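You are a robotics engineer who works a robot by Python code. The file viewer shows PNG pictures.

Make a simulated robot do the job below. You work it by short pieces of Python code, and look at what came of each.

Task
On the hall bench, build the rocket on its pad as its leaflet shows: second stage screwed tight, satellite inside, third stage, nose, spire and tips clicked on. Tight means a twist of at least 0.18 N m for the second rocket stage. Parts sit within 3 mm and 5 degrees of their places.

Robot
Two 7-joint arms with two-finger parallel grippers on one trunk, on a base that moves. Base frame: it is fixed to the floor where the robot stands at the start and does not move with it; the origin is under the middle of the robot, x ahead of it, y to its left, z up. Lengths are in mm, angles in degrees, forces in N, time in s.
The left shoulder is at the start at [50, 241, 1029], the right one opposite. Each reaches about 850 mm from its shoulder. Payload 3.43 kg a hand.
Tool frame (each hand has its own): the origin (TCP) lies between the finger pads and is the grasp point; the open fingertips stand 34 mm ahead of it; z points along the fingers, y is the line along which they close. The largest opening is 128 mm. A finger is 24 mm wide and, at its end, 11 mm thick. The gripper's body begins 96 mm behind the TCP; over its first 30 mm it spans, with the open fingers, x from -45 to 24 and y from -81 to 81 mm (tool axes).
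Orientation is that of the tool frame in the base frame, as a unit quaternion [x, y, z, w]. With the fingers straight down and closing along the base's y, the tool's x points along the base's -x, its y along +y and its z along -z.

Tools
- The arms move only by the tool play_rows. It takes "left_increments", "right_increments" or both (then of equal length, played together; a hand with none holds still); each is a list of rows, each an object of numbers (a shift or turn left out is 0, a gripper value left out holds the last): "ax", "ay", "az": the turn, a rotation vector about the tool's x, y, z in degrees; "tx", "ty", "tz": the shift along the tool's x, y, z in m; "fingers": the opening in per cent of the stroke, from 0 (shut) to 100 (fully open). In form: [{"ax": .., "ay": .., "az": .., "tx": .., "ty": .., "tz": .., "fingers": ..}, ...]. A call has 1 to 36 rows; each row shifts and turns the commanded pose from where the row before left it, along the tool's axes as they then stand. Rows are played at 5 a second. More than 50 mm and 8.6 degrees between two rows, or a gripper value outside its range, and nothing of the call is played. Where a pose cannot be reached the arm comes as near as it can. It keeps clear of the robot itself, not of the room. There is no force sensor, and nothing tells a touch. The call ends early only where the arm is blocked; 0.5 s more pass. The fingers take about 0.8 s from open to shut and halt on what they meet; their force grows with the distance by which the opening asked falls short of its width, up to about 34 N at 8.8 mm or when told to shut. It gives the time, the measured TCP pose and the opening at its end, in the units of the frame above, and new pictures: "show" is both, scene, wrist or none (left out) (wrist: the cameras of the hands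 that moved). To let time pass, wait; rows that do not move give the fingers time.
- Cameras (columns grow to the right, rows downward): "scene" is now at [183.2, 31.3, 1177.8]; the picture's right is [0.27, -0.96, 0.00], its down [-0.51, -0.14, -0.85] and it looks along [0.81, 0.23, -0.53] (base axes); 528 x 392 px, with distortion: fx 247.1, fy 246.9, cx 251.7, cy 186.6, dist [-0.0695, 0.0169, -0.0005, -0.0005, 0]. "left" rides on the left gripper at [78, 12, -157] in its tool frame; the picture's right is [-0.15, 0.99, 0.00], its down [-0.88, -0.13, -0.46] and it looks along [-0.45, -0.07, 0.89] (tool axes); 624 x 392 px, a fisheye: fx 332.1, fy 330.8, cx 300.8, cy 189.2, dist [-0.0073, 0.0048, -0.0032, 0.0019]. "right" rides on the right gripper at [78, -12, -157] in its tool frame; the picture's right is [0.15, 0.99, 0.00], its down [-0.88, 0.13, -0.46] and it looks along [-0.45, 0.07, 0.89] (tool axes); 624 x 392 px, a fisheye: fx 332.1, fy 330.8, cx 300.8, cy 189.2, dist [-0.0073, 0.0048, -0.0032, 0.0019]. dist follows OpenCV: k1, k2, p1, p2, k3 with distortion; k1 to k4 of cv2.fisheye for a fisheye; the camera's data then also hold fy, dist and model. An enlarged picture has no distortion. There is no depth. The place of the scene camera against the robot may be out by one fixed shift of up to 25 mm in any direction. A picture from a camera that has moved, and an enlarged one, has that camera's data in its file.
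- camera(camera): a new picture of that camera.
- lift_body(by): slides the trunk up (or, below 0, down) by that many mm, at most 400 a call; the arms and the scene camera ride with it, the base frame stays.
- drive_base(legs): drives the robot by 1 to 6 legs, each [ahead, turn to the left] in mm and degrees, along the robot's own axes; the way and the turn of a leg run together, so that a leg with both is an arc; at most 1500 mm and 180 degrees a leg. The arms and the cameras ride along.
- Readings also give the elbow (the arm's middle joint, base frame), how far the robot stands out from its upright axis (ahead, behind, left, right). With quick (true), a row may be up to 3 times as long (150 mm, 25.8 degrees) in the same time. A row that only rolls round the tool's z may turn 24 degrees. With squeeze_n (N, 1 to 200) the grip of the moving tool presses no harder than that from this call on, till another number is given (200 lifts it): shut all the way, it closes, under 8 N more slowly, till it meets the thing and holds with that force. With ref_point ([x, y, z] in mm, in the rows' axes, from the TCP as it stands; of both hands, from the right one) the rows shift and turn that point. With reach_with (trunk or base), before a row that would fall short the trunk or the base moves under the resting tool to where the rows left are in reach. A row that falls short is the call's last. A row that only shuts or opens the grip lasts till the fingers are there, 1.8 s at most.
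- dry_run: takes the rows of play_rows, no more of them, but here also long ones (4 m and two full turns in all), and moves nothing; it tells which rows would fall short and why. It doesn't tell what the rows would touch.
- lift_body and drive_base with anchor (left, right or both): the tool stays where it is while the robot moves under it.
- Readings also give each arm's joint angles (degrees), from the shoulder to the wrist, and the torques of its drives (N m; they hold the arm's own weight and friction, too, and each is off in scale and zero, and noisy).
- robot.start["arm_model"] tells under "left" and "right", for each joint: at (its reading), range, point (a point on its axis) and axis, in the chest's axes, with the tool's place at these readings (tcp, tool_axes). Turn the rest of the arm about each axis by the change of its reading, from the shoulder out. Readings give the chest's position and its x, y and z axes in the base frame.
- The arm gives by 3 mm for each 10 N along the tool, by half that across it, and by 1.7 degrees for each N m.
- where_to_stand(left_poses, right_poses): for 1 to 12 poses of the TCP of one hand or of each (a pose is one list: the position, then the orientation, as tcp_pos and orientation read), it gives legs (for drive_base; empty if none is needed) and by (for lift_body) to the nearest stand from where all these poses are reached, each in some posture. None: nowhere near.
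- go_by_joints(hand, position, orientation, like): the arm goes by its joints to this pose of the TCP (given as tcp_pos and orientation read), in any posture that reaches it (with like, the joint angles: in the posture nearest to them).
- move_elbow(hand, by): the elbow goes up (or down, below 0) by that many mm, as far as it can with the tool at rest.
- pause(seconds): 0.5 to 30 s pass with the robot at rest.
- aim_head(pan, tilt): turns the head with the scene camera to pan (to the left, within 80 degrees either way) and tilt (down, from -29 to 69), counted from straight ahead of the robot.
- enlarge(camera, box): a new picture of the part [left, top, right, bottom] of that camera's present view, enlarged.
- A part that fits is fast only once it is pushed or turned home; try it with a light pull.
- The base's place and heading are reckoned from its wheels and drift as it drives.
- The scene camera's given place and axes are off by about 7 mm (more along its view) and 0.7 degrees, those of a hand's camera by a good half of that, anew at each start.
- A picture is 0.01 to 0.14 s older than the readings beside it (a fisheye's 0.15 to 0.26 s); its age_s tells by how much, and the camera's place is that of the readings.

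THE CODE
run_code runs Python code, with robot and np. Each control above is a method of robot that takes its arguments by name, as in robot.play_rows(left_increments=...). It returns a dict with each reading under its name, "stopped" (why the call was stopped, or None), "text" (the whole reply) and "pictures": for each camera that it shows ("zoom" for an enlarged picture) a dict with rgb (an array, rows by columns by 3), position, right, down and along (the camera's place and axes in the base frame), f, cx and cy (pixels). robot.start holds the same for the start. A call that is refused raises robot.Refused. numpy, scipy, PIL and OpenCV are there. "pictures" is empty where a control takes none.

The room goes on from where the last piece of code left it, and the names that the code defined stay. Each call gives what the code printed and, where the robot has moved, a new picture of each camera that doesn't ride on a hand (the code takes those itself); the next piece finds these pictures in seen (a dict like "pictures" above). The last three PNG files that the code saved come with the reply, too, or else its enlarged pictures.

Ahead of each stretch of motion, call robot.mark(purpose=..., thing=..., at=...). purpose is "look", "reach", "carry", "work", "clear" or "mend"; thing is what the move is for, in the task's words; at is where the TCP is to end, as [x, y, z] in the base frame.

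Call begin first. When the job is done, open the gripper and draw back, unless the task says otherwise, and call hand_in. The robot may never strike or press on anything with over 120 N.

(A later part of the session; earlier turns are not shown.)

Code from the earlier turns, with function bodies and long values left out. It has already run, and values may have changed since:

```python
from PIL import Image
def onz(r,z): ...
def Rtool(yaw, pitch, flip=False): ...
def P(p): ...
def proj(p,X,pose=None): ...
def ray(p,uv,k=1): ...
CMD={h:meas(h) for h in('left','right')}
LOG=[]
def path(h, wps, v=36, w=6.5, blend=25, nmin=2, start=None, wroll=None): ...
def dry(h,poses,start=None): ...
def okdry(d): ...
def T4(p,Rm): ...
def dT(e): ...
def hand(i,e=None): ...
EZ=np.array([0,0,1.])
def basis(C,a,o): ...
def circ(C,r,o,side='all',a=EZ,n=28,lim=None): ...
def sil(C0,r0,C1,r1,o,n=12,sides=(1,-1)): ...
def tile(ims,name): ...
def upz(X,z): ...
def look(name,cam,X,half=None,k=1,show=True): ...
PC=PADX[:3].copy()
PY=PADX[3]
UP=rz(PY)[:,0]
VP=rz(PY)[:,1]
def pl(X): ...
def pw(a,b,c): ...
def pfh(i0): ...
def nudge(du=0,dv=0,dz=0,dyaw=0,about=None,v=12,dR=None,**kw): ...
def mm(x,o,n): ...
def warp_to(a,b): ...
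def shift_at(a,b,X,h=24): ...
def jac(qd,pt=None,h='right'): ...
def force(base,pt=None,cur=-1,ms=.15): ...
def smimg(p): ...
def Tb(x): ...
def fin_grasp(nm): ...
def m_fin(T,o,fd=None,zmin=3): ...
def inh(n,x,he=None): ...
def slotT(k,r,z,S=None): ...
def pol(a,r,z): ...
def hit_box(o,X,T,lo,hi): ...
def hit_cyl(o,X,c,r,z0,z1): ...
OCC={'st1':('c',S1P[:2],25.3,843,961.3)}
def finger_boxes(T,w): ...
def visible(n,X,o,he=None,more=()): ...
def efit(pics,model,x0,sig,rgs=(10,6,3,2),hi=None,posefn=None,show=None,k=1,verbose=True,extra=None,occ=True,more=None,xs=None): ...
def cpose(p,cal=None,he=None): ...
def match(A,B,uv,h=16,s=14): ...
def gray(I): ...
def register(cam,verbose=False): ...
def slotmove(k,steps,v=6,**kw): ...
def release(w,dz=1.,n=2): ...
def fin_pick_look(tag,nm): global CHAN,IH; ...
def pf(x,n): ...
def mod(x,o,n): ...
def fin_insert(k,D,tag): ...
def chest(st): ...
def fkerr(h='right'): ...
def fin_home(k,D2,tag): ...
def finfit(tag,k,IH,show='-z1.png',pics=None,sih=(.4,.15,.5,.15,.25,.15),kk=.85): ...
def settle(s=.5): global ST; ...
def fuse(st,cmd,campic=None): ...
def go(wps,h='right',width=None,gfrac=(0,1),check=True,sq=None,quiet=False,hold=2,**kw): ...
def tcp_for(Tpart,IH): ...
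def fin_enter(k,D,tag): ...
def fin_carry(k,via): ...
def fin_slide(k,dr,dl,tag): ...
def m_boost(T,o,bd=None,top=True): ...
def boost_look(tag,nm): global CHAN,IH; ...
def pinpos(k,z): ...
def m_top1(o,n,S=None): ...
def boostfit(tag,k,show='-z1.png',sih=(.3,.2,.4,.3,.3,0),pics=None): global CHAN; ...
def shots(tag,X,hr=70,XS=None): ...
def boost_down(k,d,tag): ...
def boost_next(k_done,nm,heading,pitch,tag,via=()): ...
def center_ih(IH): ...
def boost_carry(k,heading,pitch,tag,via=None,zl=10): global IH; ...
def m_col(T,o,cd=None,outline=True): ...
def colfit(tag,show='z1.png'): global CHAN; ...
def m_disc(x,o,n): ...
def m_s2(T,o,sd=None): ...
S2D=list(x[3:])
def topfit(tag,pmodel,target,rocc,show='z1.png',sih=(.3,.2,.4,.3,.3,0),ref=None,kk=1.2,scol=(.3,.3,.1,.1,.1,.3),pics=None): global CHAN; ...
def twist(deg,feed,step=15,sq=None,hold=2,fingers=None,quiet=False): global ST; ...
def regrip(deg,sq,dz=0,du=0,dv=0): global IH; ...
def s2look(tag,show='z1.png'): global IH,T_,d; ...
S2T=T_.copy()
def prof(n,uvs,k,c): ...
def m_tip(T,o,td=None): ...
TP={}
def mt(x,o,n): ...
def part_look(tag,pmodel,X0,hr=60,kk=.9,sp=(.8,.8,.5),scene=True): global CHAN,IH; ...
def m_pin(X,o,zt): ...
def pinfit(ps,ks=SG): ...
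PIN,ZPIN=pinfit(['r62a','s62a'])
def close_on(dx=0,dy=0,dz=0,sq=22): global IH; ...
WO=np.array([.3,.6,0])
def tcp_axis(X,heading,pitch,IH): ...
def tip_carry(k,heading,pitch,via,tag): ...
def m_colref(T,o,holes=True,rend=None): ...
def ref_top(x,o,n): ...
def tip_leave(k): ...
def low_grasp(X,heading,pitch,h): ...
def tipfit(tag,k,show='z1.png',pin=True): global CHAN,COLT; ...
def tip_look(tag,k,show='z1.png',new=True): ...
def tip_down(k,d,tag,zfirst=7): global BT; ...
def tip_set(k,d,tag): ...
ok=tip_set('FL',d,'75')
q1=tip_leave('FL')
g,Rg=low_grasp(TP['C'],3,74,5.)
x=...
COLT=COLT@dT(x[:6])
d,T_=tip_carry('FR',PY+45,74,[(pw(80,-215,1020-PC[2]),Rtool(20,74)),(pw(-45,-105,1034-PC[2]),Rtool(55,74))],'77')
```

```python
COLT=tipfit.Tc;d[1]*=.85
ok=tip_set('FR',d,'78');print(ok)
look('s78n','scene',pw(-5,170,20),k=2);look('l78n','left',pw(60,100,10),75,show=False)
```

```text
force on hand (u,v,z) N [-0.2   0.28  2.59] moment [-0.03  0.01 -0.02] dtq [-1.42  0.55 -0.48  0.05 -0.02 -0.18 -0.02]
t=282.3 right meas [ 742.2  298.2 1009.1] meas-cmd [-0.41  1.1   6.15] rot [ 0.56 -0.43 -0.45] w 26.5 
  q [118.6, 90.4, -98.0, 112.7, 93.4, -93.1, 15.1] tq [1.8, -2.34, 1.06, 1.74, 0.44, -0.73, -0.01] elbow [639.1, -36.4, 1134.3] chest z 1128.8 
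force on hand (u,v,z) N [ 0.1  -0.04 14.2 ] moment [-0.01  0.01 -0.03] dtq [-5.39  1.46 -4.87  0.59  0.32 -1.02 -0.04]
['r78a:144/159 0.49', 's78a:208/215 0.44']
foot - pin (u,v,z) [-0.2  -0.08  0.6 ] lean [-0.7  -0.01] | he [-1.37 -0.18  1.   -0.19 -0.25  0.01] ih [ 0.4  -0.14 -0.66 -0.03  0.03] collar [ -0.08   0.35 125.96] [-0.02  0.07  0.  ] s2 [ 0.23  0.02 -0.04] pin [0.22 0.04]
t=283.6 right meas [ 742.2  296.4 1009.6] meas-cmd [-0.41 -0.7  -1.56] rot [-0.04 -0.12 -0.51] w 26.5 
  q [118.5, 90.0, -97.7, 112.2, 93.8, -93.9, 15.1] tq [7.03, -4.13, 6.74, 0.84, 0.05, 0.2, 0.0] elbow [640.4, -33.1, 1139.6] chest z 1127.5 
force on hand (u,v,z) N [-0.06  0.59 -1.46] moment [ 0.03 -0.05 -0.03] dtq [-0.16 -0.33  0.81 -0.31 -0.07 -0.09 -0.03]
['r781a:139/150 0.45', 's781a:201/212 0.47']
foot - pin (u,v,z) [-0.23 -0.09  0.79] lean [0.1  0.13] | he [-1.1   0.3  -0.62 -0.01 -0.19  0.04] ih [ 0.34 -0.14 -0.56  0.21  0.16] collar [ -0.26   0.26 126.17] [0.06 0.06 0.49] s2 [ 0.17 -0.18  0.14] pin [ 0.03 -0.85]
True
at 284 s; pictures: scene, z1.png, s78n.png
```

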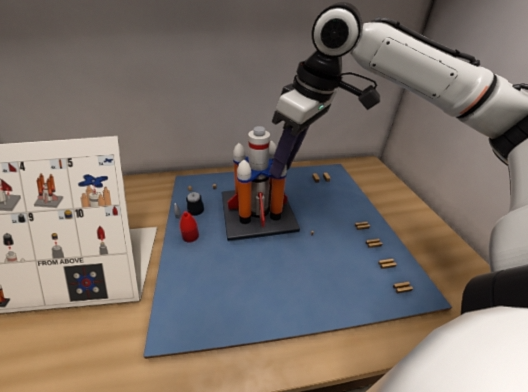

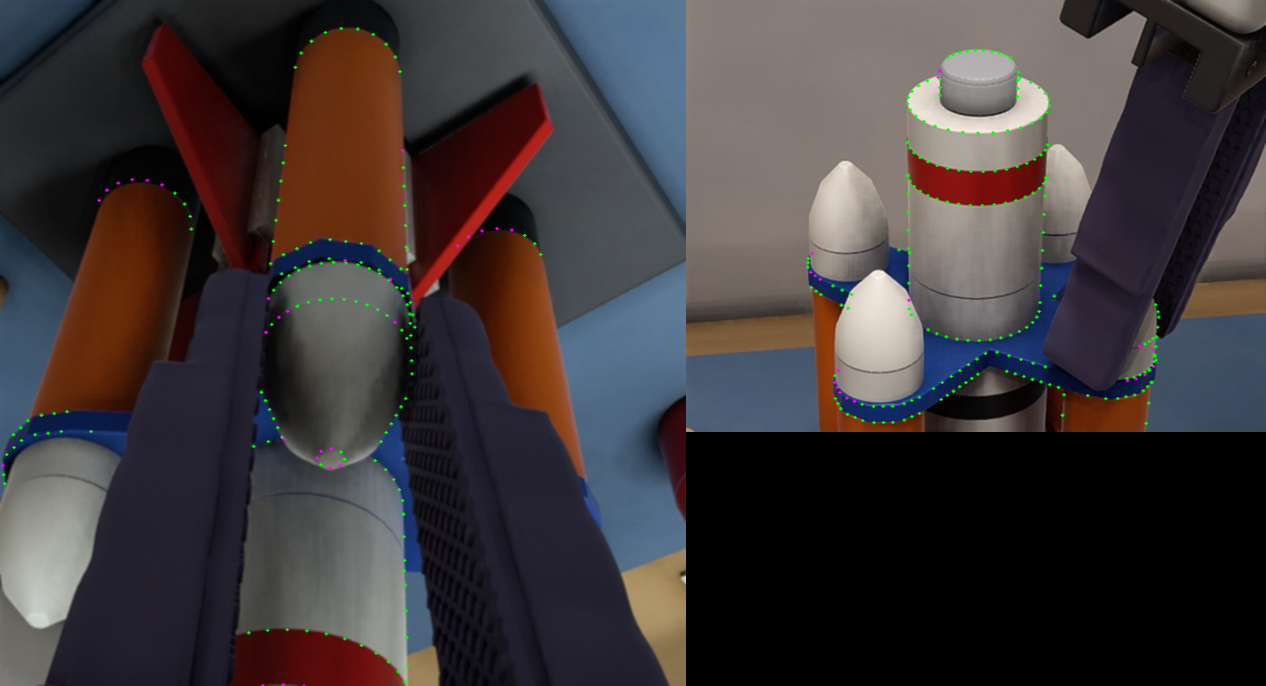

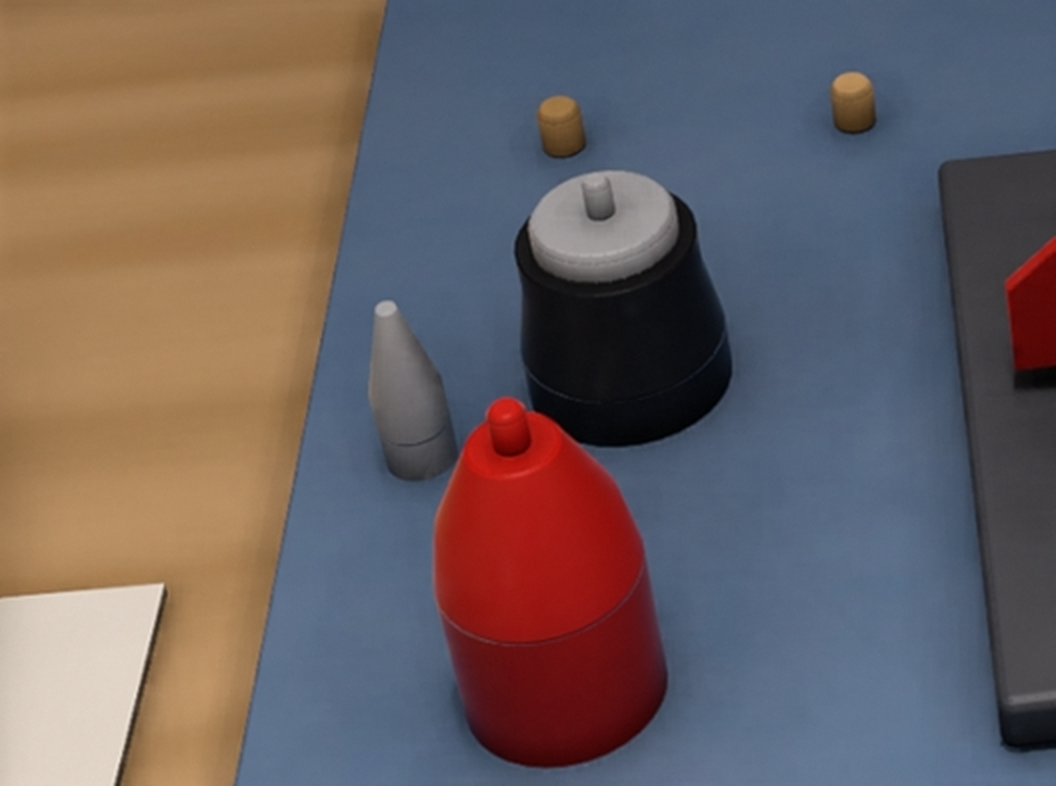

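```python
def m_rev(T,o,segs,circs):
    a=T[:3,2];W=lambda z:T[:3,3]+a*z;cs=[]
    for r0,z0,r1,z1,n in segs:
        e1,e2,Dd=basis(W(z0),a,o);c=(r0+(r1-r0)/(z1-z0)*((o-W(z0))@a))/Dd
        if abs(c)<.8: cs+=sil(W(z0+.08*(z1-z0)),r0+.08*(r1-r0),W(z1-.08*(z1-z0)),r1-.08*(r1-r0),o,n=n)
    for r,z,side,n in circs: cs.append(circ(W(z),r,o,'near' if side=='n2' else 'far' if side=='f2' else side,a,n=n,lim={'n2':(-65,65),'f2':(115,245)}.get(side)))
    return cs
D3=[22.,12.,18.,18.,42.,15.,48.,3.,57.]
def m_s3(T,o,D=None):
    r,zs,zc,r1,z1,rb,zb,rp,zp=D3 if D is None else D
    return m_rev(T,o,[(r,0,r,zc,5),(r,zc,r1,z1,7),(rp,zb+1,rp,zp-1,3)],[(r,0,'near',18),(r,zs,'n2',12),(rb,z1,'n2',12),(rb-.7,zb,'f2',12),(rp-.7,zp,'f2',4)])
DN=[18.,36.,40.,14.,56.,8.,68.,3.3,77.]
def m_nose(T,o,D=None):
    r,zs,zc,r1,z1,r2,z2,rp,zp=DN if D is None else D
    return m_rev(T,o,[(r,0,r,zc,10),(r,zc,r1,z1,6),(r1,z1,r2,z2,5),(rp,z2+1,rp,zp-1,3)],[(r,0,'near',18),(r,zs,'n2',14),(r2,z2,'n2',8),(rp-.9,zp,'f2',4)])
DS=[7.,9.,20.,2.,42.]
def m_spire(T,o,D=None):
    r,zs,zc,r1,z1=DS if D is None else D
    return m_rev(T,o,[(r,0,r,zc,8),(r,zc,r1,z1,8)],[(r,0,'near',12),(r,zs,'n2',8),(r1,z1,'all',8)])
CHAN=None;TI=lambda p:T4(p,np.eye(3))
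X3=onz(ray('s78n',(628,365),2),830.5);XN=onz(ray('s78n',(566,680),2),830.3);XS=onz(ray('s78n',(421,451),2),830.5)
x=efit(['s78n','l78n','l3a'],lambda x,o,n:m_s3(TI(x[:3]),o,x[3:]),np.r_[X3,D3],[3,3,.2,1,3,4,2,5,1.5,4,.5,4],rgs=(18,12,8,5,3,2),occ=False,show='z1.png',k=.85);X3=x[:3];D3=list(x[3:])
x=efit(['s78n','l78n','l3a'],lambda x,o,n:m_nose(TI(x[:3]),o,x[3:]),np.r_[XN,DN],[3,3,.2,1,4,4,2,5,1.5,4,.5,4],rgs=(18,12,8,5,3,2),occ=False,show='z2.png',k=.85);XN=x[:3];DN=list(x[3:])
x=efit(['s78n','s3f'],lambda x,o,n:m_spire(TI(x[:3]),o,x[3:]),np.r_[XS,DS],[3,3,.2,1,3,4,1,4],rgs=(14,10,8,5,3,2),occ=False);XS=x[:3];DS=list(x[3:])
print(pl(X3),pl(XN),pl(XS))
XSAT=onz(ray('l3a',(103,410)),830.8);look('l78s','left',XSAT+[0,0,10],30,show=False)
def crop(n,X,h=45,k=5):
    u,v=proj(n,X)[0].astype(int);I=np.pad(P(n)['rgb'],((h,h),(h,h),(0,0)));return np.array(Image.fromarray(I[v:v+2*h,u:u+2*h]).resize((2*h*k,2*h*k),Image.LANCZOS))
tile([crop('l78s',XSAT+[0,0,10],110,2),crop('r51a',XSAT+[0,0,10],45,5),crop('r50a',XSAT+[0,0,10],45,5)],'z3.png')
```

```text
fit [752.88 512.57 830.37  21.74  11.97  10.97  17.3   39.34  13.59  47.56   3.09  55.23] 
 sd [0.19 0.07 0.16 0.11 0.23 1.53 0.34 0.53 0.52 0.51 0.14 0.35] ['s78n:49/68 0.47', 'l78n:81/87 0.40', 'l3a:79/84 0.45']
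fit [664.86 494.65 830.06  19.13  32.77  33.64  16.22  48.61   6.65  68.37   3.26  74.41] 
 sd [0.13 0.06 0.15 0.08 0.21 1.01 0.36 1.18 0.2  0.28 0.13 0.33] ['s78n:64/74 0.46', 'l78n:78/90 0.45', 'l3a:77/84 0.44']
fit [720.34 546.97 830.49   7.44  11.03  20.44   1.22  44.14] 
 sd [0.27 0.17 0.2  0.08 0.27 0.74 0.12 0.3 ] ['s78n:53/54 0.28', 's3f:52/52 0.29']
[ 34.81 156.16 -12.84] [-54.3  167.44 -13.15] [ 15.05 199.19 -12.72]
at 284 s; pictures: z1.png, z2.png, z3.png
```

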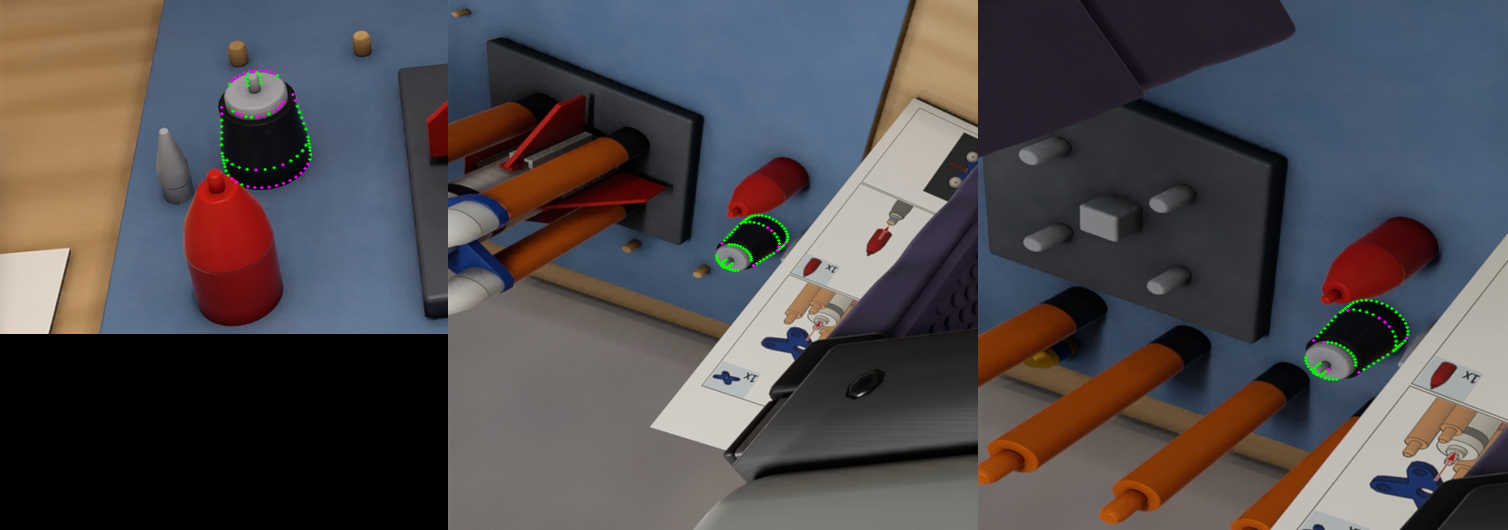

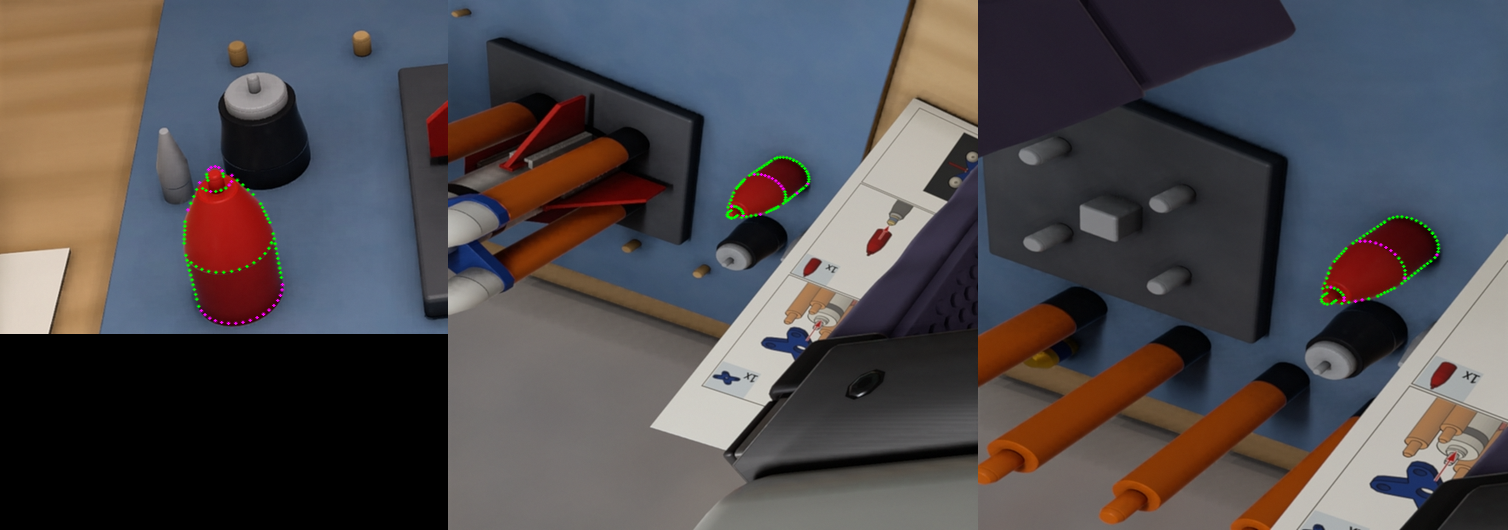

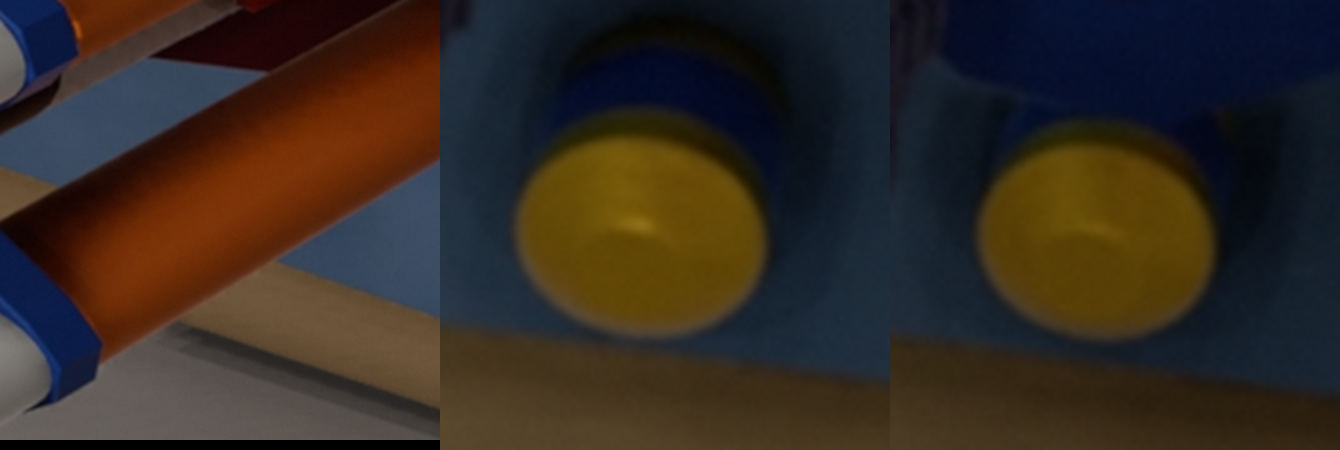

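```python
print('leaflet foot',pl(onz(ray('s3',(141,301)),824)),pl(onz(ray('s3',(157,228)),824)))
o,dd=ray('s3',(118,137));vv=pl(onz(ray('s3',(141,301)),824))[1];print('top',pl(o+dd*(vv-pl(o)[1])/(dd@VP)))
D3=[22.,12.,13.,18.,36.,15.,46.,3.,55.]
def m_s3(T,o,D=None):
    r,zs,zc,r1,z1,rb,zb,rp,zp=D3 if D is None else D
    return m_rev(T,o,[(r,0,r,zc,5),(r,zc,r1,z1,7),(rp,zb+1,rp,zp-1,3)],[(r,0,'near',18),(r,zs,'n2',12),(rb,Z3S,'n2',12),(rb-.7,zb,'f2',12),(rp-.7,zp,'f2',4)])
Z3S=40.
q1=tip_leave('FR')
g=X3+[0,0,37]-WO;Rg=Rtool(PY-20,90);robot.mark(purpose='reach',thing='third stage',at=list(g))
go([(q1,None),(pw(-108,20,1032-PC[2]),Rtool(35,80)),(pw(-50,125,1030-PC[2]),Rtool(8,88)),(upz(g,1010),Rg),(g,None)],width=58,gfrac=(.2,.6),blend=15)
part_look('79',m_s3,X3,hr=62,kk=1.3)
```

```text
leaflet foot [-198.51  255.23  -19.21] [-11.39 249.77 -19.21]
top [-41.94 255.23 235.18]
t=289.1 right meas [751.6 512.6 868.2] meas-cmd [-0.98  0.63  0.83] rot [-0.11  0.   -0.22] w 58.0 
  q [95.9, 39.8, -106.8, 62.6, 100.0, -80.7, 78.7] tq [15.96, 1.22, 5.3, 0.87, 0.26, -0.06, 0.02] elbow [667.2, 228.2, 1146.1] chest z 1127.6 
['r79a:57/75 0.56', 's79a:75/83 0.46']
foot in hand [ 0.94  0.65 36.71] axis [ 0. -0. -1.] pos [ 33.98 155.98 -13.29] he [-0.65 -1.15 -0.55 -0.09  0.08  0.  ]
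at 289 s; pictures: scene, z1.png
```

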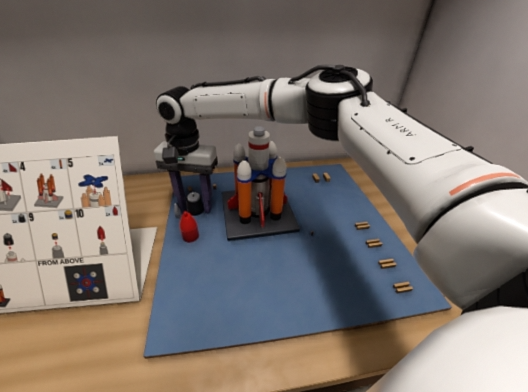

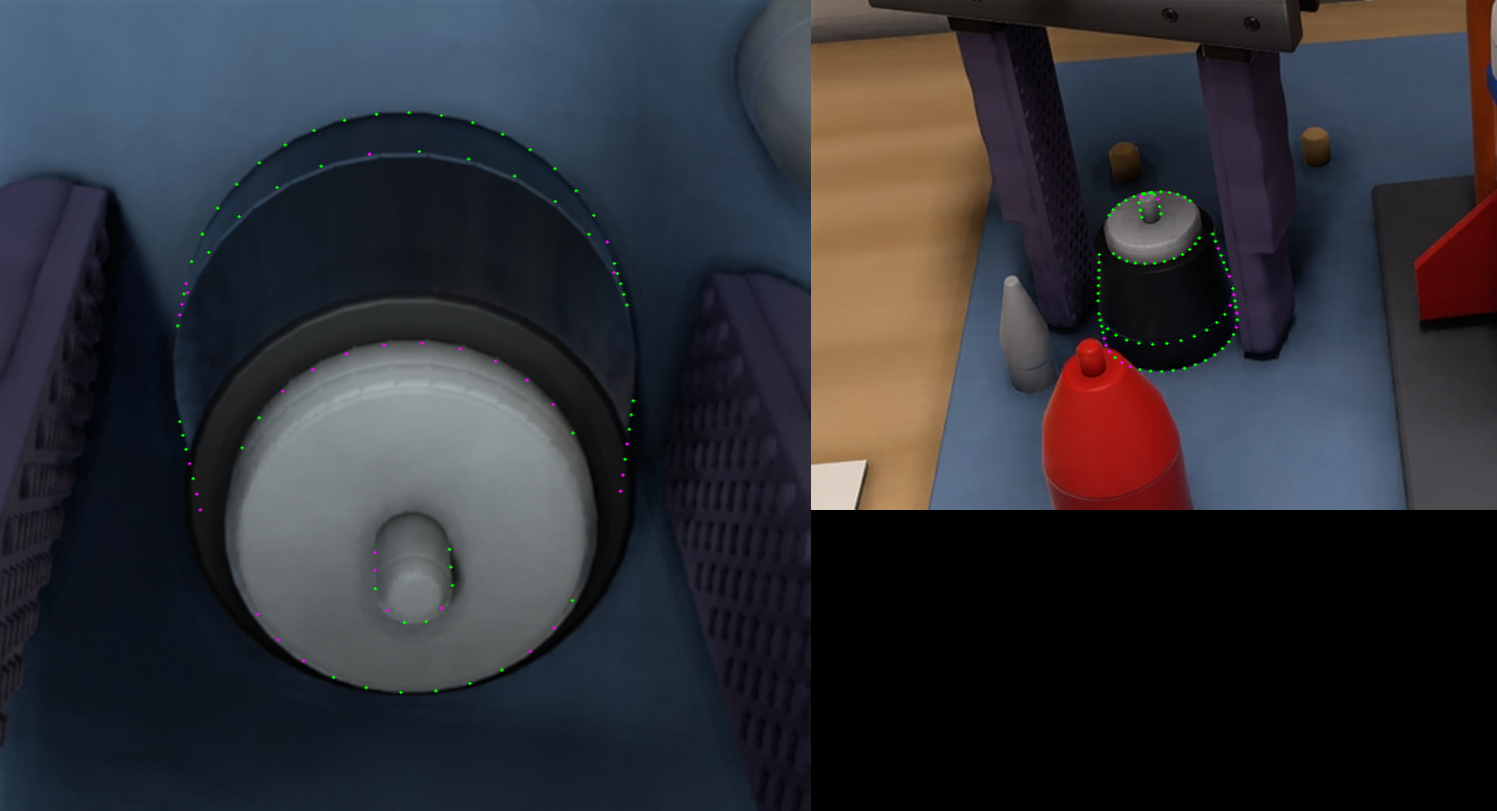

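```python
D3=[22.,12.,13.,18.,40.,15.,46.,3.,55.]
def m_s3(T,o,D=None):
    r,zs,zc,r1,z1,rb,zb,rp,zp=D3 if D is None else D
    return m_rev(T,o,[(r,0,r,zc,5),(rb,z1+.5,rb,zb-1.5,2),(rp,zb+1,rp,zp-2,4)],[(r,0,'near',18),(r,zs,'n2',12),(r1,z1,'near',16),(rb,z1,'n2',12),(rb-.8,zb,'f2',12),(rp,zb,'n2',5),(rp-.8,zp,'f2',4)])
x=efit(['r79a','s78n'],lambda x,o,n:m_s3(TI(x[:3]),o,x[9:]),np.r_[pw(33.98,155.98,-13.1),[-.65,-1.15,-.55,-.09,.08,0],D3],[1,1,.3,.7,.7,.7,.1,.1,.1,.3,1,0,1,2,1,2,.5,2],rgs=(10,8,5,3,2),hi=3,occ=False,show='z1.png',k=1.3);D3=list(x[9:]);X3=x[:3]
IH=inh('r79a',np.r_[X3,0,0,0],x[3:9]);print(IH[:3,3])
```

```text
fit [751.82 512.09 830.07  -0.73  -1.15  -0.61  -0.13   0.08  -0.    21.85  13.79  13.    18.49  39.91  15.05  46.33   2.96  55.43] 
 sd [0.31 0.17 0.27 0.28 0.16 0.42 0.06 0.09 0.1  0.09 0.18 0.   0.09 0.22 0.07 0.2  0.04 0.24] ['r79a:83/95 0.52', 's78n:90/97 0.37']
[ 1.18  0.61 36.49]
at 289 s; pictures: z1.png
```

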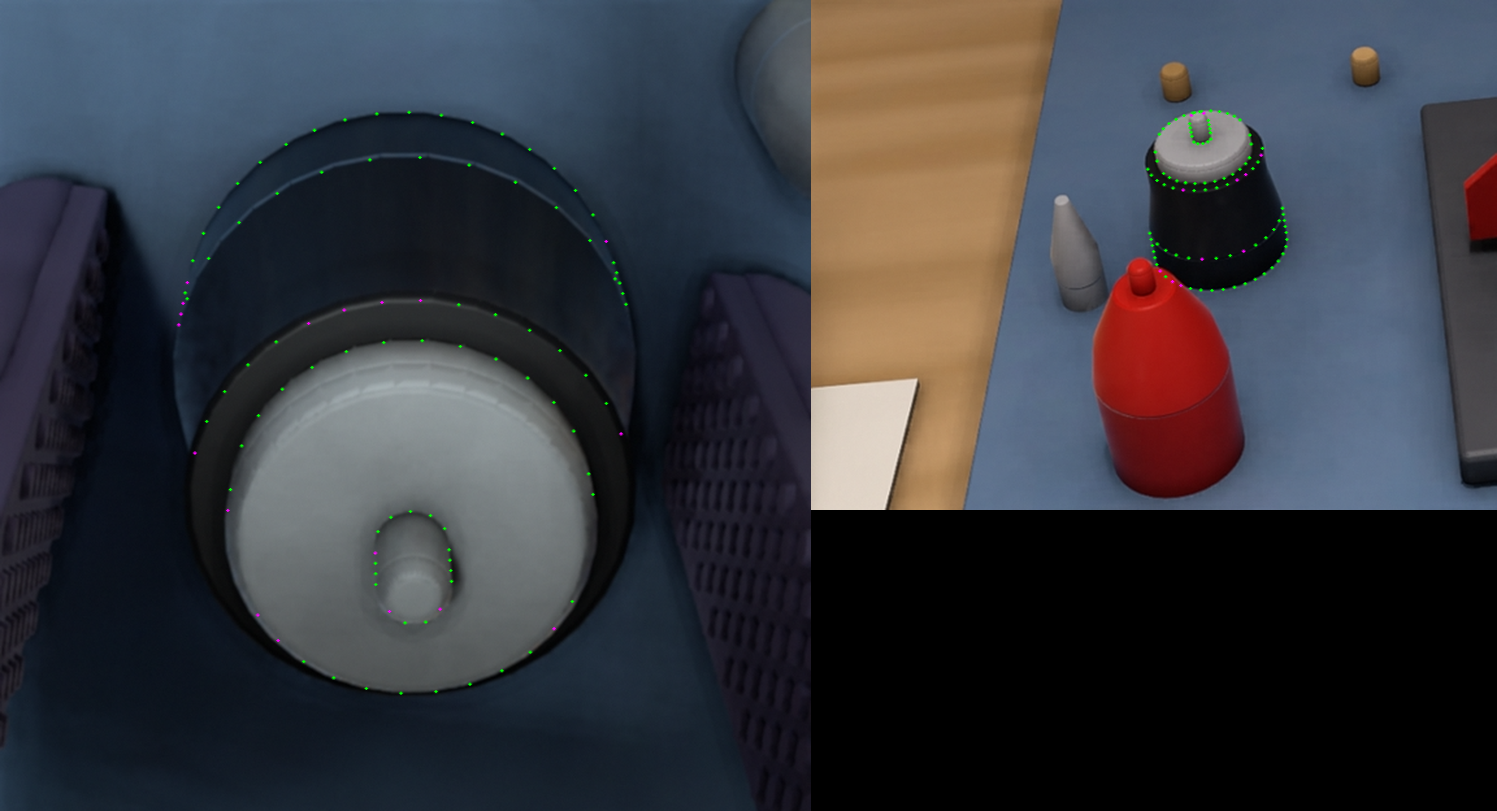

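```python
import inspect
print(OCC)
robot.mark(purpose='reach',thing='third stage',at=[float(v) for v in CMD['right'][0]+[-1,0.5,1]])
close_on(1.0,0.5,1.0,sq=200)
print(IH)
S2top=S2T[:3,3]+S2T[:3,2]*S2D[4]; print(S2D,S2top)
for hd in (-1.3,8,PY):
    pT,RT=tcp_axis(S2top+[0,0,16],hd,90,IH)
    p0,R0=CMD['right']
    ps=path('right',[(np.r_[p0[:2],1115],R0),(pT,RT)],v=150,blend=30)
    d=dry('right',ps);print(hd,pT,okdry(d),d['text'][:300])
```

```text
{'st1': ('c', array([770.05, 353.39]), 25.3, 843, 961.3), 'fin0_0': ('b', array([[  0.95,  -0.32,   0.  , 795.69],
       [  0.32,   0.95,   0.  , 361.75],
       [  0.  ,   0.  ,   1.  , 850.71],
       [  0.  ,   0.  ,   0.  ,   1.  ]]), (0, -2.5, 0), (49, 2.5, 26)), 'fin0_1': ('b', array([[  0.95,  -0.32,   0.  , 795.69],
       [  0.32,   0.95,   0.  , 361.75],
       [  0.  ,   0.  ,   1.  , 850.71],
       [  0.  ,   0.  ,   0.  ,   1.  ]]), (0, -2.5, 0), (38, 2.5, 36)), 'fin0_2': ('b', array([[  0.95,  -0.32,   0.  , 795.69],
       [  0.32,   0.95,   0.  , 361.75],
       [  0.  ,   0.  ,   1.  , 850.71],
       [  0.  ,   0.  ,   0.  ,   1.  ]]), (0, -2.5, 0), (27, 2.5, 47)), 'fin0_3': ('b', array([[  0.95,  -0.32,   0.  , 795.69],
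       [  0.32,   0.95,   0.  , 361.75],
       [  0.  ,   0.  ,   1.  , 850.71],
       [  0.  ,   0.  ,   0.  ,   1.  ]]), (0, -2.5, 0), (16, 2.5, 57)), 'fin0_4': ('b', array([[  0.95,  -0.32,   0.  , 795.69],
       [  0.32,   0.95,   0.  , 361.75],
       [  0.  ,   0.  ,   1.  , 850.71],
       [  0.  ,   0.  ,   0.  ,   1.  ]]), (0, -2.5, 0), (6, 2.5, 67)), 'fin90_0': ('b', array([[ -0.32,  -0.95,   0.  , 761.75],
       [  0.95,  -0.32,   0.  , 378.6 ],
       [  0.  ,   0.  ,   1.  , 850.71],
       [  0.  ,   0.  ,   0.  ,   1.  ]]), (0, -2.5, 0), (49, 2.5, 26)), 'fin90_1': ('b', array([[ -0.32,  -0.95,   0.  , 761.75],
       [  0.95,  -0.32,   0.  , 378.6 ],
       [  0.  ,   0.  ,   1.  , 850.71],
       [  0.  ,   0.  ,   0.  ,   1.  ]]), (0, -2.5, 0), (38, 2.5, 36)), 'fin90_2': ('b', array([[ -0.32,  -0.95,   0.  , 761.75],
       [  0.95,  -0.32,   0.  , 378.6 ],
       [  0.  ,   0.  ,   1.  , 850.71],
       [  0.  ,   0.  ,   0.  ,   1.  ]]), (0, -2.5, 0), (27, 2.5, 47)), 'fin90_3': ('b', array([[ -0.32,  -0.95,   0.  , 761.75],
       [  0.95,  -0.32,   0.  , 378.6 ],
       [  0.  ,   0.  ,   1.  , 850.71],
       [  0.  ,   0.  ,   0.  ,   1.  ]]), (0, -2.5, 0), (16, 2.5, 57)), 'fin90_4': ('b', array([[ -0.32,  -0.95,   0.  , 761.75],
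       [  0.95,  -0.32,   0.  , 378.6 ],
       [  0.  ,   0.  ,   1.  , 850.71],
       [  0.  ,   0.  ,   0.  ,   1.  ]]), (0, -2.5, 0), (6, 2.5, 67)), 'fin-90_0': ('b', array([[  0.32,   0.95,   0.  , 778.51],
       [ -0.95,   0.32,  -0.  , 327.69],
       [ -0.  ,   0.  ,   1.  , 850.71],
       [  0.  ,   0.  ,   0.  ,   1.  ]]), (0, -2.5, 0), (49, 2.5, 26)), 'fin-90_1': ('b', array([[  0.32,   0.95,   0.  , 778.51],
       [ -0.95,   0.32,  -0.  , 327.69],
       [ -0.  ,   0.  ,   1.  , 850.71],
       [  0.  ,   0.  ,   0.  ,   1.  ]]), (0, -2.5, 0), (38, 2.5, 36)), 'fin-90_2': ('b', array([[  0.32,   0.95,   0.  , 778.51],
       [ -0.95,   0.32,  -0.  , 327.69],
       [ -0.  ,   0.  ,   1.  , 850.71],
       [  0.  ,   0.  ,   0.  ,   1.  ]]), (0, -2.5, 0), (27, 2.5, 47)), 'fin-90_3': ('b', array([[  0.32,   0.95,   0.  , 778.51],
       [ -0.95,   0.32,  -0.  , 327.69],
       [ -0.  ,   0.  ,   1.  , 850.71],
       [  0.  ,   0.  ,   0.  ,   1.  ]]), (0, -2.5, 0), (16, 2.5, 57)), 'fin-90_4': ('b', array([[  0.32,   0.95,   0.  , 778.51],
       [ -0.95,   0.32,  -0.  , 327.69],
       [ -0.  ,   0.  ,   1.  , 850.71],
       [  0.  ,   0.  ,   0.  ,   1.  ]]), (0, -2.5, 0), (6, 2.5, 67)), 'fin180_0': ('b', array([[ -0.95,   0.31,   0.  , 744.59],
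       [ -0.31,  -0.95,   0.  , 345.55],
       [  0.  ,   0.  ,   1.  , 850.71],
       [  0.  ,   0.  ,   0.  ,   1.  ]]), (0, -2.5, 0), (49, 2.5, 26)), 'fin180_1': ('b', array([[ -0.95,   0.31,   0.  , 744.59],
       [ -0.31,  -0.95,   0.  , 345.55],
       [  0.  ,   0.  ,   1.  , 850.71],
       [  0.  ,   0.  ,   0.  ,   1.  ]]), (0, -2.5, 0), (38, 2.5, 36)), 'fin180_2': ('b', array([[ -0.95,   0.31,   0.  , 744.59],
       [ -0.31,  -0.95,   0.  , 345.55],
       [  0.  ,   0.  ,   1.  , 850.71],
       [  0.  ,   0.  ,   0.  ,   1.  ]]), (0, -2.5, 0), (27, 2.5, 47)), 'fin180_3': ('b', array([[ -0.95,   0.31,   0.  , 744.59],
       [ -0.31,  -0.95,   0.  , 345.55],
       [  0.  ,   0.  ,   1.  , 850.71],
       [  0.  ,   0.  ,   0.  ,   1.  ]]), (0, -2.5, 0), (16, 2.5, 57)), 'fin180_4': ('b', array([[ -0.95,   0.31,   0.  , 744.59],
       [ -0.31,  -0.95,   0.  , 345.55],
       [  0.  ,   0.  ,   1.  , 850.71],
       [  0.  ,   0.  ,   0.  ,   1.  ]]), (0, -2.5, 0), (6, 2.5, 67)), 'boBR': ('c', array([816.65, 330.5 , 843.21]), 13.0, 843, 961.5), 'boBL': ('c', array([793.05, 400.11, 843.21]), 13.0, 843, 961.5), 'boFR': ('c', array([747.05, 306.9 , 843.21]), 13.0, 843, 961.5), 'boFL': ('c', array([723.45, 376.51, 843.21]), 13.0, 843, 961.5), 'colc': ('c', array([770.05, 353.92]), 26, 961, 968.5), 's2': ('c', array([769.49, 353.69]), 21.2, 970.6, 1043), 's2b': ('c', array([769.49, 353.69]), 11.3, 1043, 1055), 'pinFL': ('c', array([723.45, 376.51, 843.21]), 6.5, 960, 980), 'pinFR': ('c', array([747.05, 306.9 , 843.21]), 6.5, 960, 980), 'pinBL': ('c', array([793.05, 400.11, 843.21]), 6.5, 960, 980), 'pinBR': ('c', array([816.65, 330.5 , 843.21]), 6.5, 960, 980), 'tipBR': ('c', array([816.58, 330.7 ]), 13.3, 970.5, 986), 'tipuBR': ('c', array([816.58, 330.7 ]), 8.5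, 986, 999), 'tipBL': ('c', array([792.96, 400.14]), 13.3, 970.5, 986), 'tipuBL': ('c', array([792.96, 400.14]), 8.5, 986, 999), 'tipFL': ('c', array([723.22, 376.67]), 13.3, 970.5, 986), 'tipuFL': ('c', array([723.22, 376.67]), 8.5, 986, 999), 'tipFR': ('c', array([746.35, 306.76]), 13.3, 970.5, 986), 'tipuFR': ('c', array([746.35, 306.76]), 8.5, 986, 999)}
t=290.4 right meas [751.4 513.3 868.2] meas-cmd [-0.19  0.81 -0.17] rot [-0.11  0.   -0.22] w 42.7 
  q [95.9, 39.7, -106.6, 62.6, 100.0, -80.9, 78.8] tq [16.22, 0.57, 5.44, 0.38, 0.3, -0.16, 0.03] elbow [665.7, 230.6, 1149.4] chest z 1127.6 
[[-1.    0.    0.    0.18]
 [ 0.    1.    0.    0.  ]
 [-0.    0.   -1.   37.49]
 [ 0.    0.    0.    1.  ]]
[np.float64(22.06542825015009), np.float64(14.0), np.float64(49.766953018355956), np.float64(61.3313431947798), np.float64(73.99570948177261), np.float64(12.00247560648924), np.float64(86.05402111603163)] [ 769.21  353.67 1044.11]
-1.3 [ 769.12  353.07 1097.6 ] True every row is in reach
8 [ 769.12  353.1  1097.6 ] True every row is in reach
18.72885632631544 [ 769.11  353.14 1097.6 ] True every row is in reach
at 290 s; pictures: scene
```

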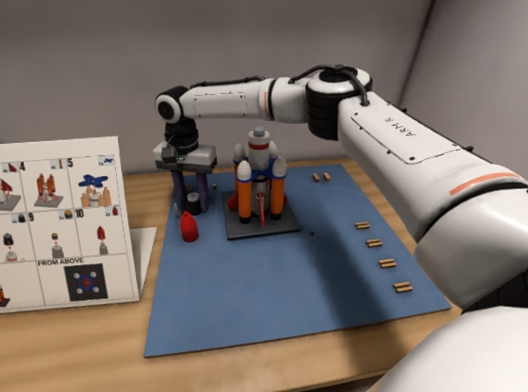

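```python
pT,RT=tcp_axis(S2top+[0,0,16],-1.3,90,IH)
p0,R0=CMD['right']
robot.mark(purpose='carry',thing='third stage',at=[float(v) for v in pT])
go([(np.r_[p0[:2],1112],R0),(pT+[0,0,12],RT),(pT,RT)],v=150,blend=45)
B80=len(LOG)-1
look('r80a','right',S2top+[0,0,0],62,show=False);look('s80a','scene',S2top+[0,0,-10],50,show=False);register('scene')
S3OCC=[(21,1,14),(18,14,39),(14.5,39,45)]
def fit3(tag,pmodel,target,rocc,ref=ref_top,sih=(.4,.2,.6,.4,.4,0),kk=1.1,show='z1.png',extra=None):
    global CHAN
    CHAN=None;pics=['r%sa'%tag,'s%sa'%tag];hp=P(pics[0])['hp']
    def Tf(x): return hand(hp,x[:6])@IH@dT(x[6:12])
    def TS2(x): return S2T@dT(x[12:18])
    def mod(x,o,n):
        Ts=TS2(x);cs=pmodel(Tf(x),o)+m_s2(Ts,o)
        if extra: cs+=extra(Ts,o,n)
        return cs
    def more(x,n): T=Tf(x);return [('c',T[:3,3]+T[:3,2]*(a+b)/2,r,T[2,3]+a,T[2,3]+b) for r,a,b in rocc]
    x=efit(pics,mod,np.zeros(18),[1.,1.,1.,.2,.2,.2,*sih,.5,.5,.3,.25,.25,0],rgs=(16,11,7,5,3,2),hi=0,show=show,k=kk,verbose=1,more=more)
    T=Tf(x);Ts=TS2(x);tg=Ts[:3,3]+Ts[:3,2]*target;d=pl(T[:3,3])-pl(tg);tilt=np.degrees([T[:3,2]@UP,T[:3,2]@VP])
    print('foot - target (u,v,z)',d,'lean',tilt,'| he',x[:6],'ih',x[6:11],'s2',x[12:17],'tg',pl(tg));fit3.x=x;fit3.Ts=Ts;return d,T
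d,T=fit3('80',m_s3,S2D[4],S3OCC)
```

```text
Traceback (most recent call last):
  File "code128", line 4, in <module>
    go([(np.r_[p0[:2],1112],R0),(pT+[0,0,12],RT),(pT,RT)],v=150,blend=45)
    ~~^^^^^^^^^^^^^^^^^^^^^^^^^^^^^^^^^^^^^^^^^^^^^^^^^^^^^^^^^^^^^^^^^^^
  File "code67", line 13, in go
    return play(h,ps+[ps[-1]]*hold,g,quiet=quiet,**({'squeeze_n':sq} if sq else {}))
  File "code19", line 34, in play
    ST=robot.play_rows(**{h+'_increments':rows},**kw); CMD[h]=(np.array(ps[-1][0]),ps[-1][1])
Refused: row 1 steps farther than a row can; nothing moved
at 290 s; pictures: scene
```

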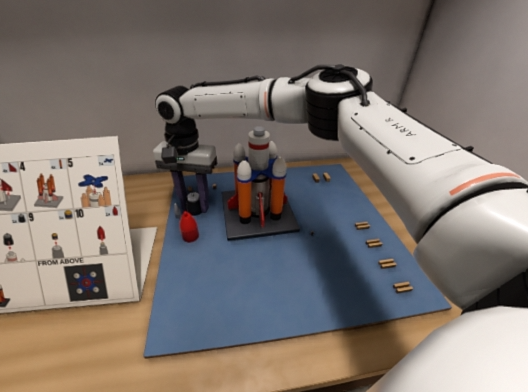

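```python
robot.mark(purpose='carry',thing='third stage',at=[float(v) for v in pT])
go([(np.r_[p0[:2],1114],R0),(pT+[0,0,14],RT),(pT,RT)],v=34,blend=40)
B80=len(LOG)-1
look('r80a','right',S2top+[0,0,0],62,show=False);look('s80a','scene',S2top+[0,0,-10],50,show=False);register('scene')
S3OCC=[(21,1,14),(18,14,39),(14.5,39,45)]
def fit3(tag,pmodel,target,rocc,ref=ref_top,sih=(.4,.2,.6,.4,.4,0),kk=1.1,show='z1.png',extra=None):
    global CHAN
    CHAN=None;pics=['r%sa'%tag,'s%sa'%tag];hp=P(pics[0])['hp']
    def Tf(x): return hand(hp,x[:6])@IH@dT(x[6:12])
    def TS2(x): return S2T@dT(x[12:18])
    def mod(x,o,n):
        Ts=TS2(x);cs=pmodel(Tf(x),o)+m_s2(Ts,o)
        if extra: cs+=extra(Ts,o,n)
        return cs
    def more(x,n): T=Tf(x);return [('c',T[:3,3]+T[:3,2]*(a+b)/2,r,T[2,3]+a,T[2,3]+b) for r,a,b in rocc]
    x=efit(pics,mod,np.zeros(18),[1.,1.,1.,.2,.2,.2,*sih,.5,.5,.3,.25,.25,0],rgs=(16,11,7,5,3,2),hi=0,show=show,k=kk,verbose=1,more=more)
    T=Tf(x);Ts=TS2(x);tg=Ts[:3,3]+Ts[:3,2]*target;d=pl(T[:3,3])-pl(tg);tilt=np.degrees([T[:3,2]@UP,T[:3,2]@VP])
    print('foot - target (u,v,z)',d,'lean',tilt,'| he',x[:6],'ih',x[6:11],'s2',x[12:17],'tg',pl(tg));fit3.x=x;fit3.Ts=Ts;return d,T
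d,T=fit3('80',m_s3,S2D[4],S3OCC)
```

```text
t=293.7 right meas [ 766.6  355.3 1097.3] meas-cmd [-2.52  2.23 -0.3 ] rot [-0.12 -0.05 -0.19] w 42.7 
  q [124.8, 60.9, -102.3, 78.0, 102.7, -111.4, 75.1] tq [10.89, -4.63, 5.55, 0.35, 0.37, -0.16, 0.01] elbow [670.1, 90.1, 1220.2] chest z 1127.3 
['r80a:149/171 0.50', 's80a:165/177 0.54']
foot - target (u,v,z) [-1.25  1.25 14.4 ] lean [-0.08  0.06] | he [-1.58  0.16 -0.98 -0.09  0.12 -0.  ] ih [ 0.12 -0.17 -0.47  0.17 -0.1 ] s2 [ 0.05  0.26  0.07 -0.06 -0.18] tg [ -0.91   0.77 200.97]
at 294 s; pictures: scene, z1.png
```

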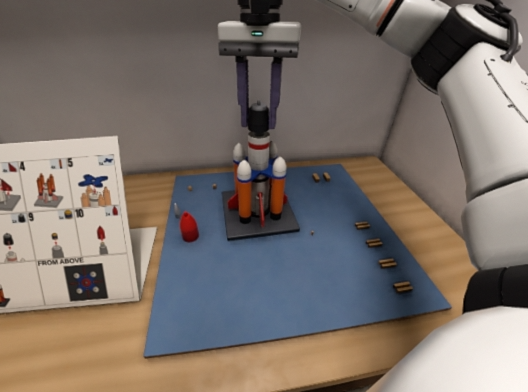

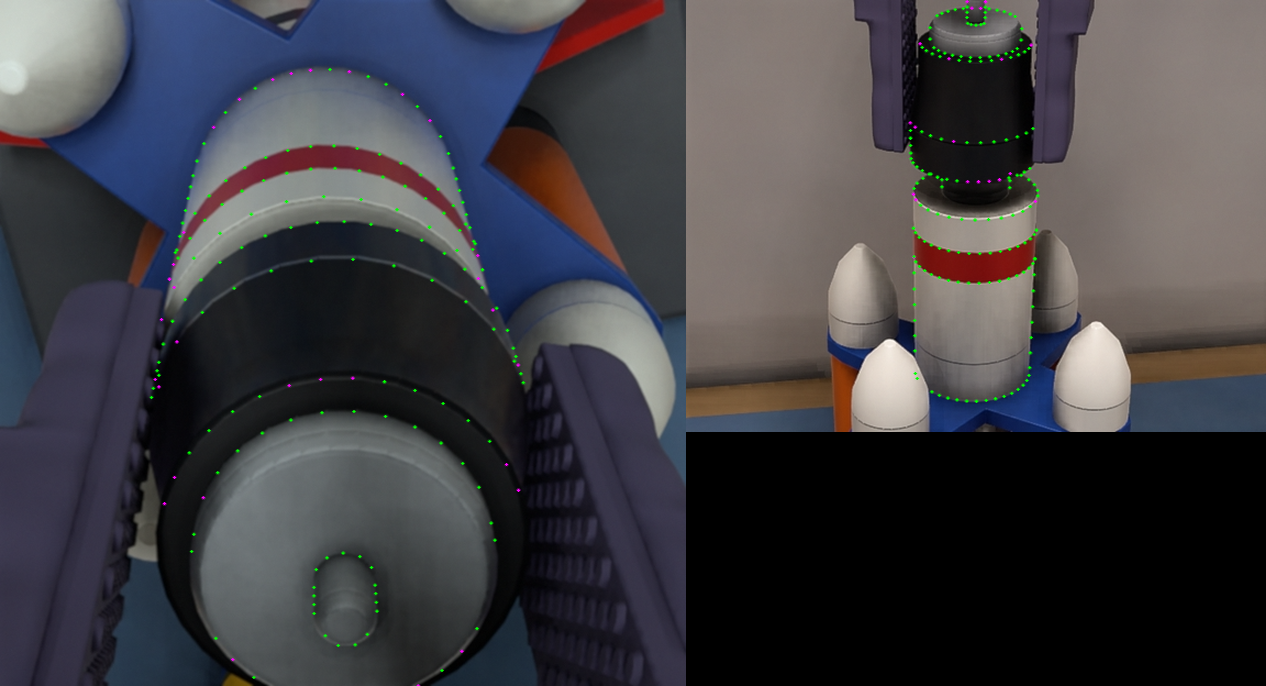

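```python
robot.mark(purpose='carry',thing='third stage',at=[float(v) for v in CMD['right'][0]+UP*1.1-VP*1.1-EZ*6])
p,Rm=CMD['right']
go([(p+UP*1.1-VP*1.1-EZ*1,Rm),(p+UP*1.1-VP*1.1-EZ*6,Rm)],v=2.5,blend=1,check=False)
force([B80],S2top)
look('r81a','right',S2top+[0,0,0],62,show=False);look('s81a','scene',S2top+[0,0,-5],50,show=False);register('scene')
d,T=fit3('81',m_s3,S2D[4],S3OCC)
```

```text
t=295.0 right meas [ 768.7  353.2 1091.7] meas-cmd [-1.82  0.82  0.1 ] rot [-0.11  0.07 -0.19] w 42.7 
  q [124.3, 61.3, -102.3, 78.2, 102.4, -110.9, 74.7] tq [11.27, -3.96, 5.54, 0.32, 0.0, -0.12, 0.04] elbow [669.0, 91.1, 1222.0] chest z 1127.3 
force on hand (u,v,z) N [-0.93  0.83 -0.29] moment [-0.03  0.06  0.02] dtq [ 0.38  0.67 -0.01 -0.03 -0.37  0.04  0.03]
['r81a:156/174 0.52', 's81a:172/180 0.54']
foot - target (u,v,z) [ 0.11 -0.23  9.35] lean [ 0.04 -0.  ] | he [-1.73  0.28 -0.58 -0.05  0.12 -0.  ] ih [ 0.12 -0.2  -0.49  0.12 -0.09] s2 [ 0.15  0.01  0.09 -0.03 -0.14] tg [ -0.77   0.48 200.99]
at 295 s; pictures: scene, z1.png
```

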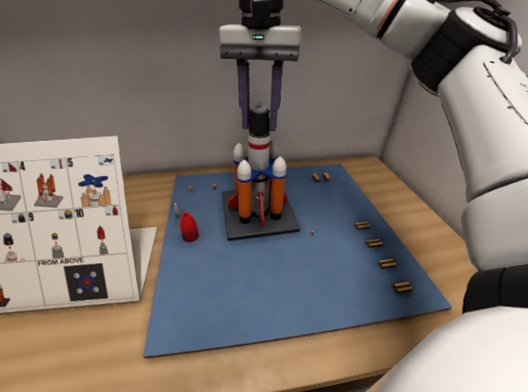

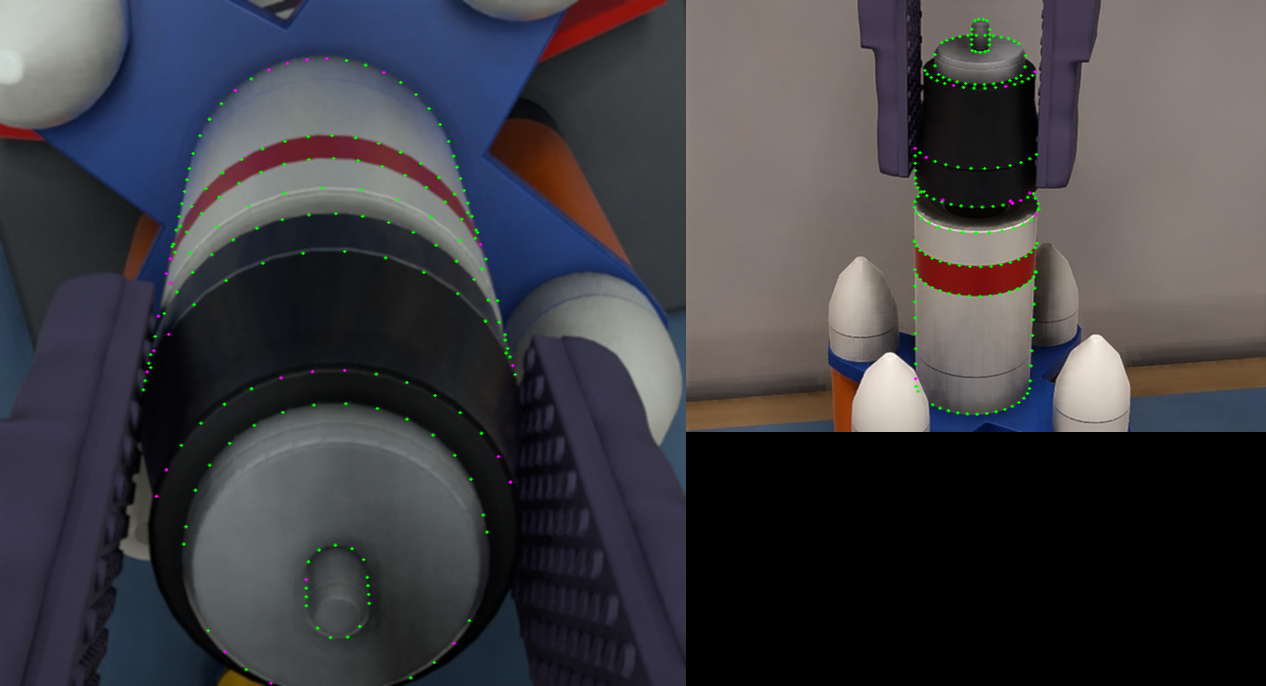

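```python
B81=len(LOG)-1
robot.mark(purpose='work',thing='third stage',at=[float(v) for v in CMD['right'][0]-EZ*15.5])
nudge(dz=-15.5,v=3.5)
force([B80,B81],S2top)
look('r82a','right',S2top+[0,0,0],62,show=False);look('s82a','scene',S2top+[0,0,0],50,show=False);register('scene')
d,T=fit3('82',m_s3,S2D[4],S3OCC,sih=(.4,.2,1.5,.5,.5,0))
```

```text
t=296.7 right meas [ 768.7  353.9 1084.1] meas-cmd [-1.82  1.52  8.  ] rot [-0.01 -0.39 -0.3 ] w 42.7 
  q [123.2, 62.1, -102.2, 79.4, 101.9, -109.8, 75.0] tq [5.35, -2.47, 1.08, 1.78, 0.54, 0.34, 0.02] elbow [671.4, 89.7, 1214.3] chest z 1128.7 
force on hand (u,v,z) N [ 0.52 -1.7  15.88] moment [-0.09  0.07 -0.01] dtq [-5.73  1.82 -4.46  1.45  0.36  0.48 -0.01]
['r82a:158/184 0.51', 's82a:160/173 0.53']
foot - target (u,v,z) [-0.3   0.06  1.05] lean [-0.07  0.1 ] | he [-2.    0.02  1.13 -0.1   0.18 -0.  ] ih [ 0.16 -0.19 -0.58  0.06  0.03] s2 [ 0.25  0.1  -0.02 -0.05 -0.12] tg [ -0.65   0.6  200.88]
at 297 s; pictures: scene, z1.png
```

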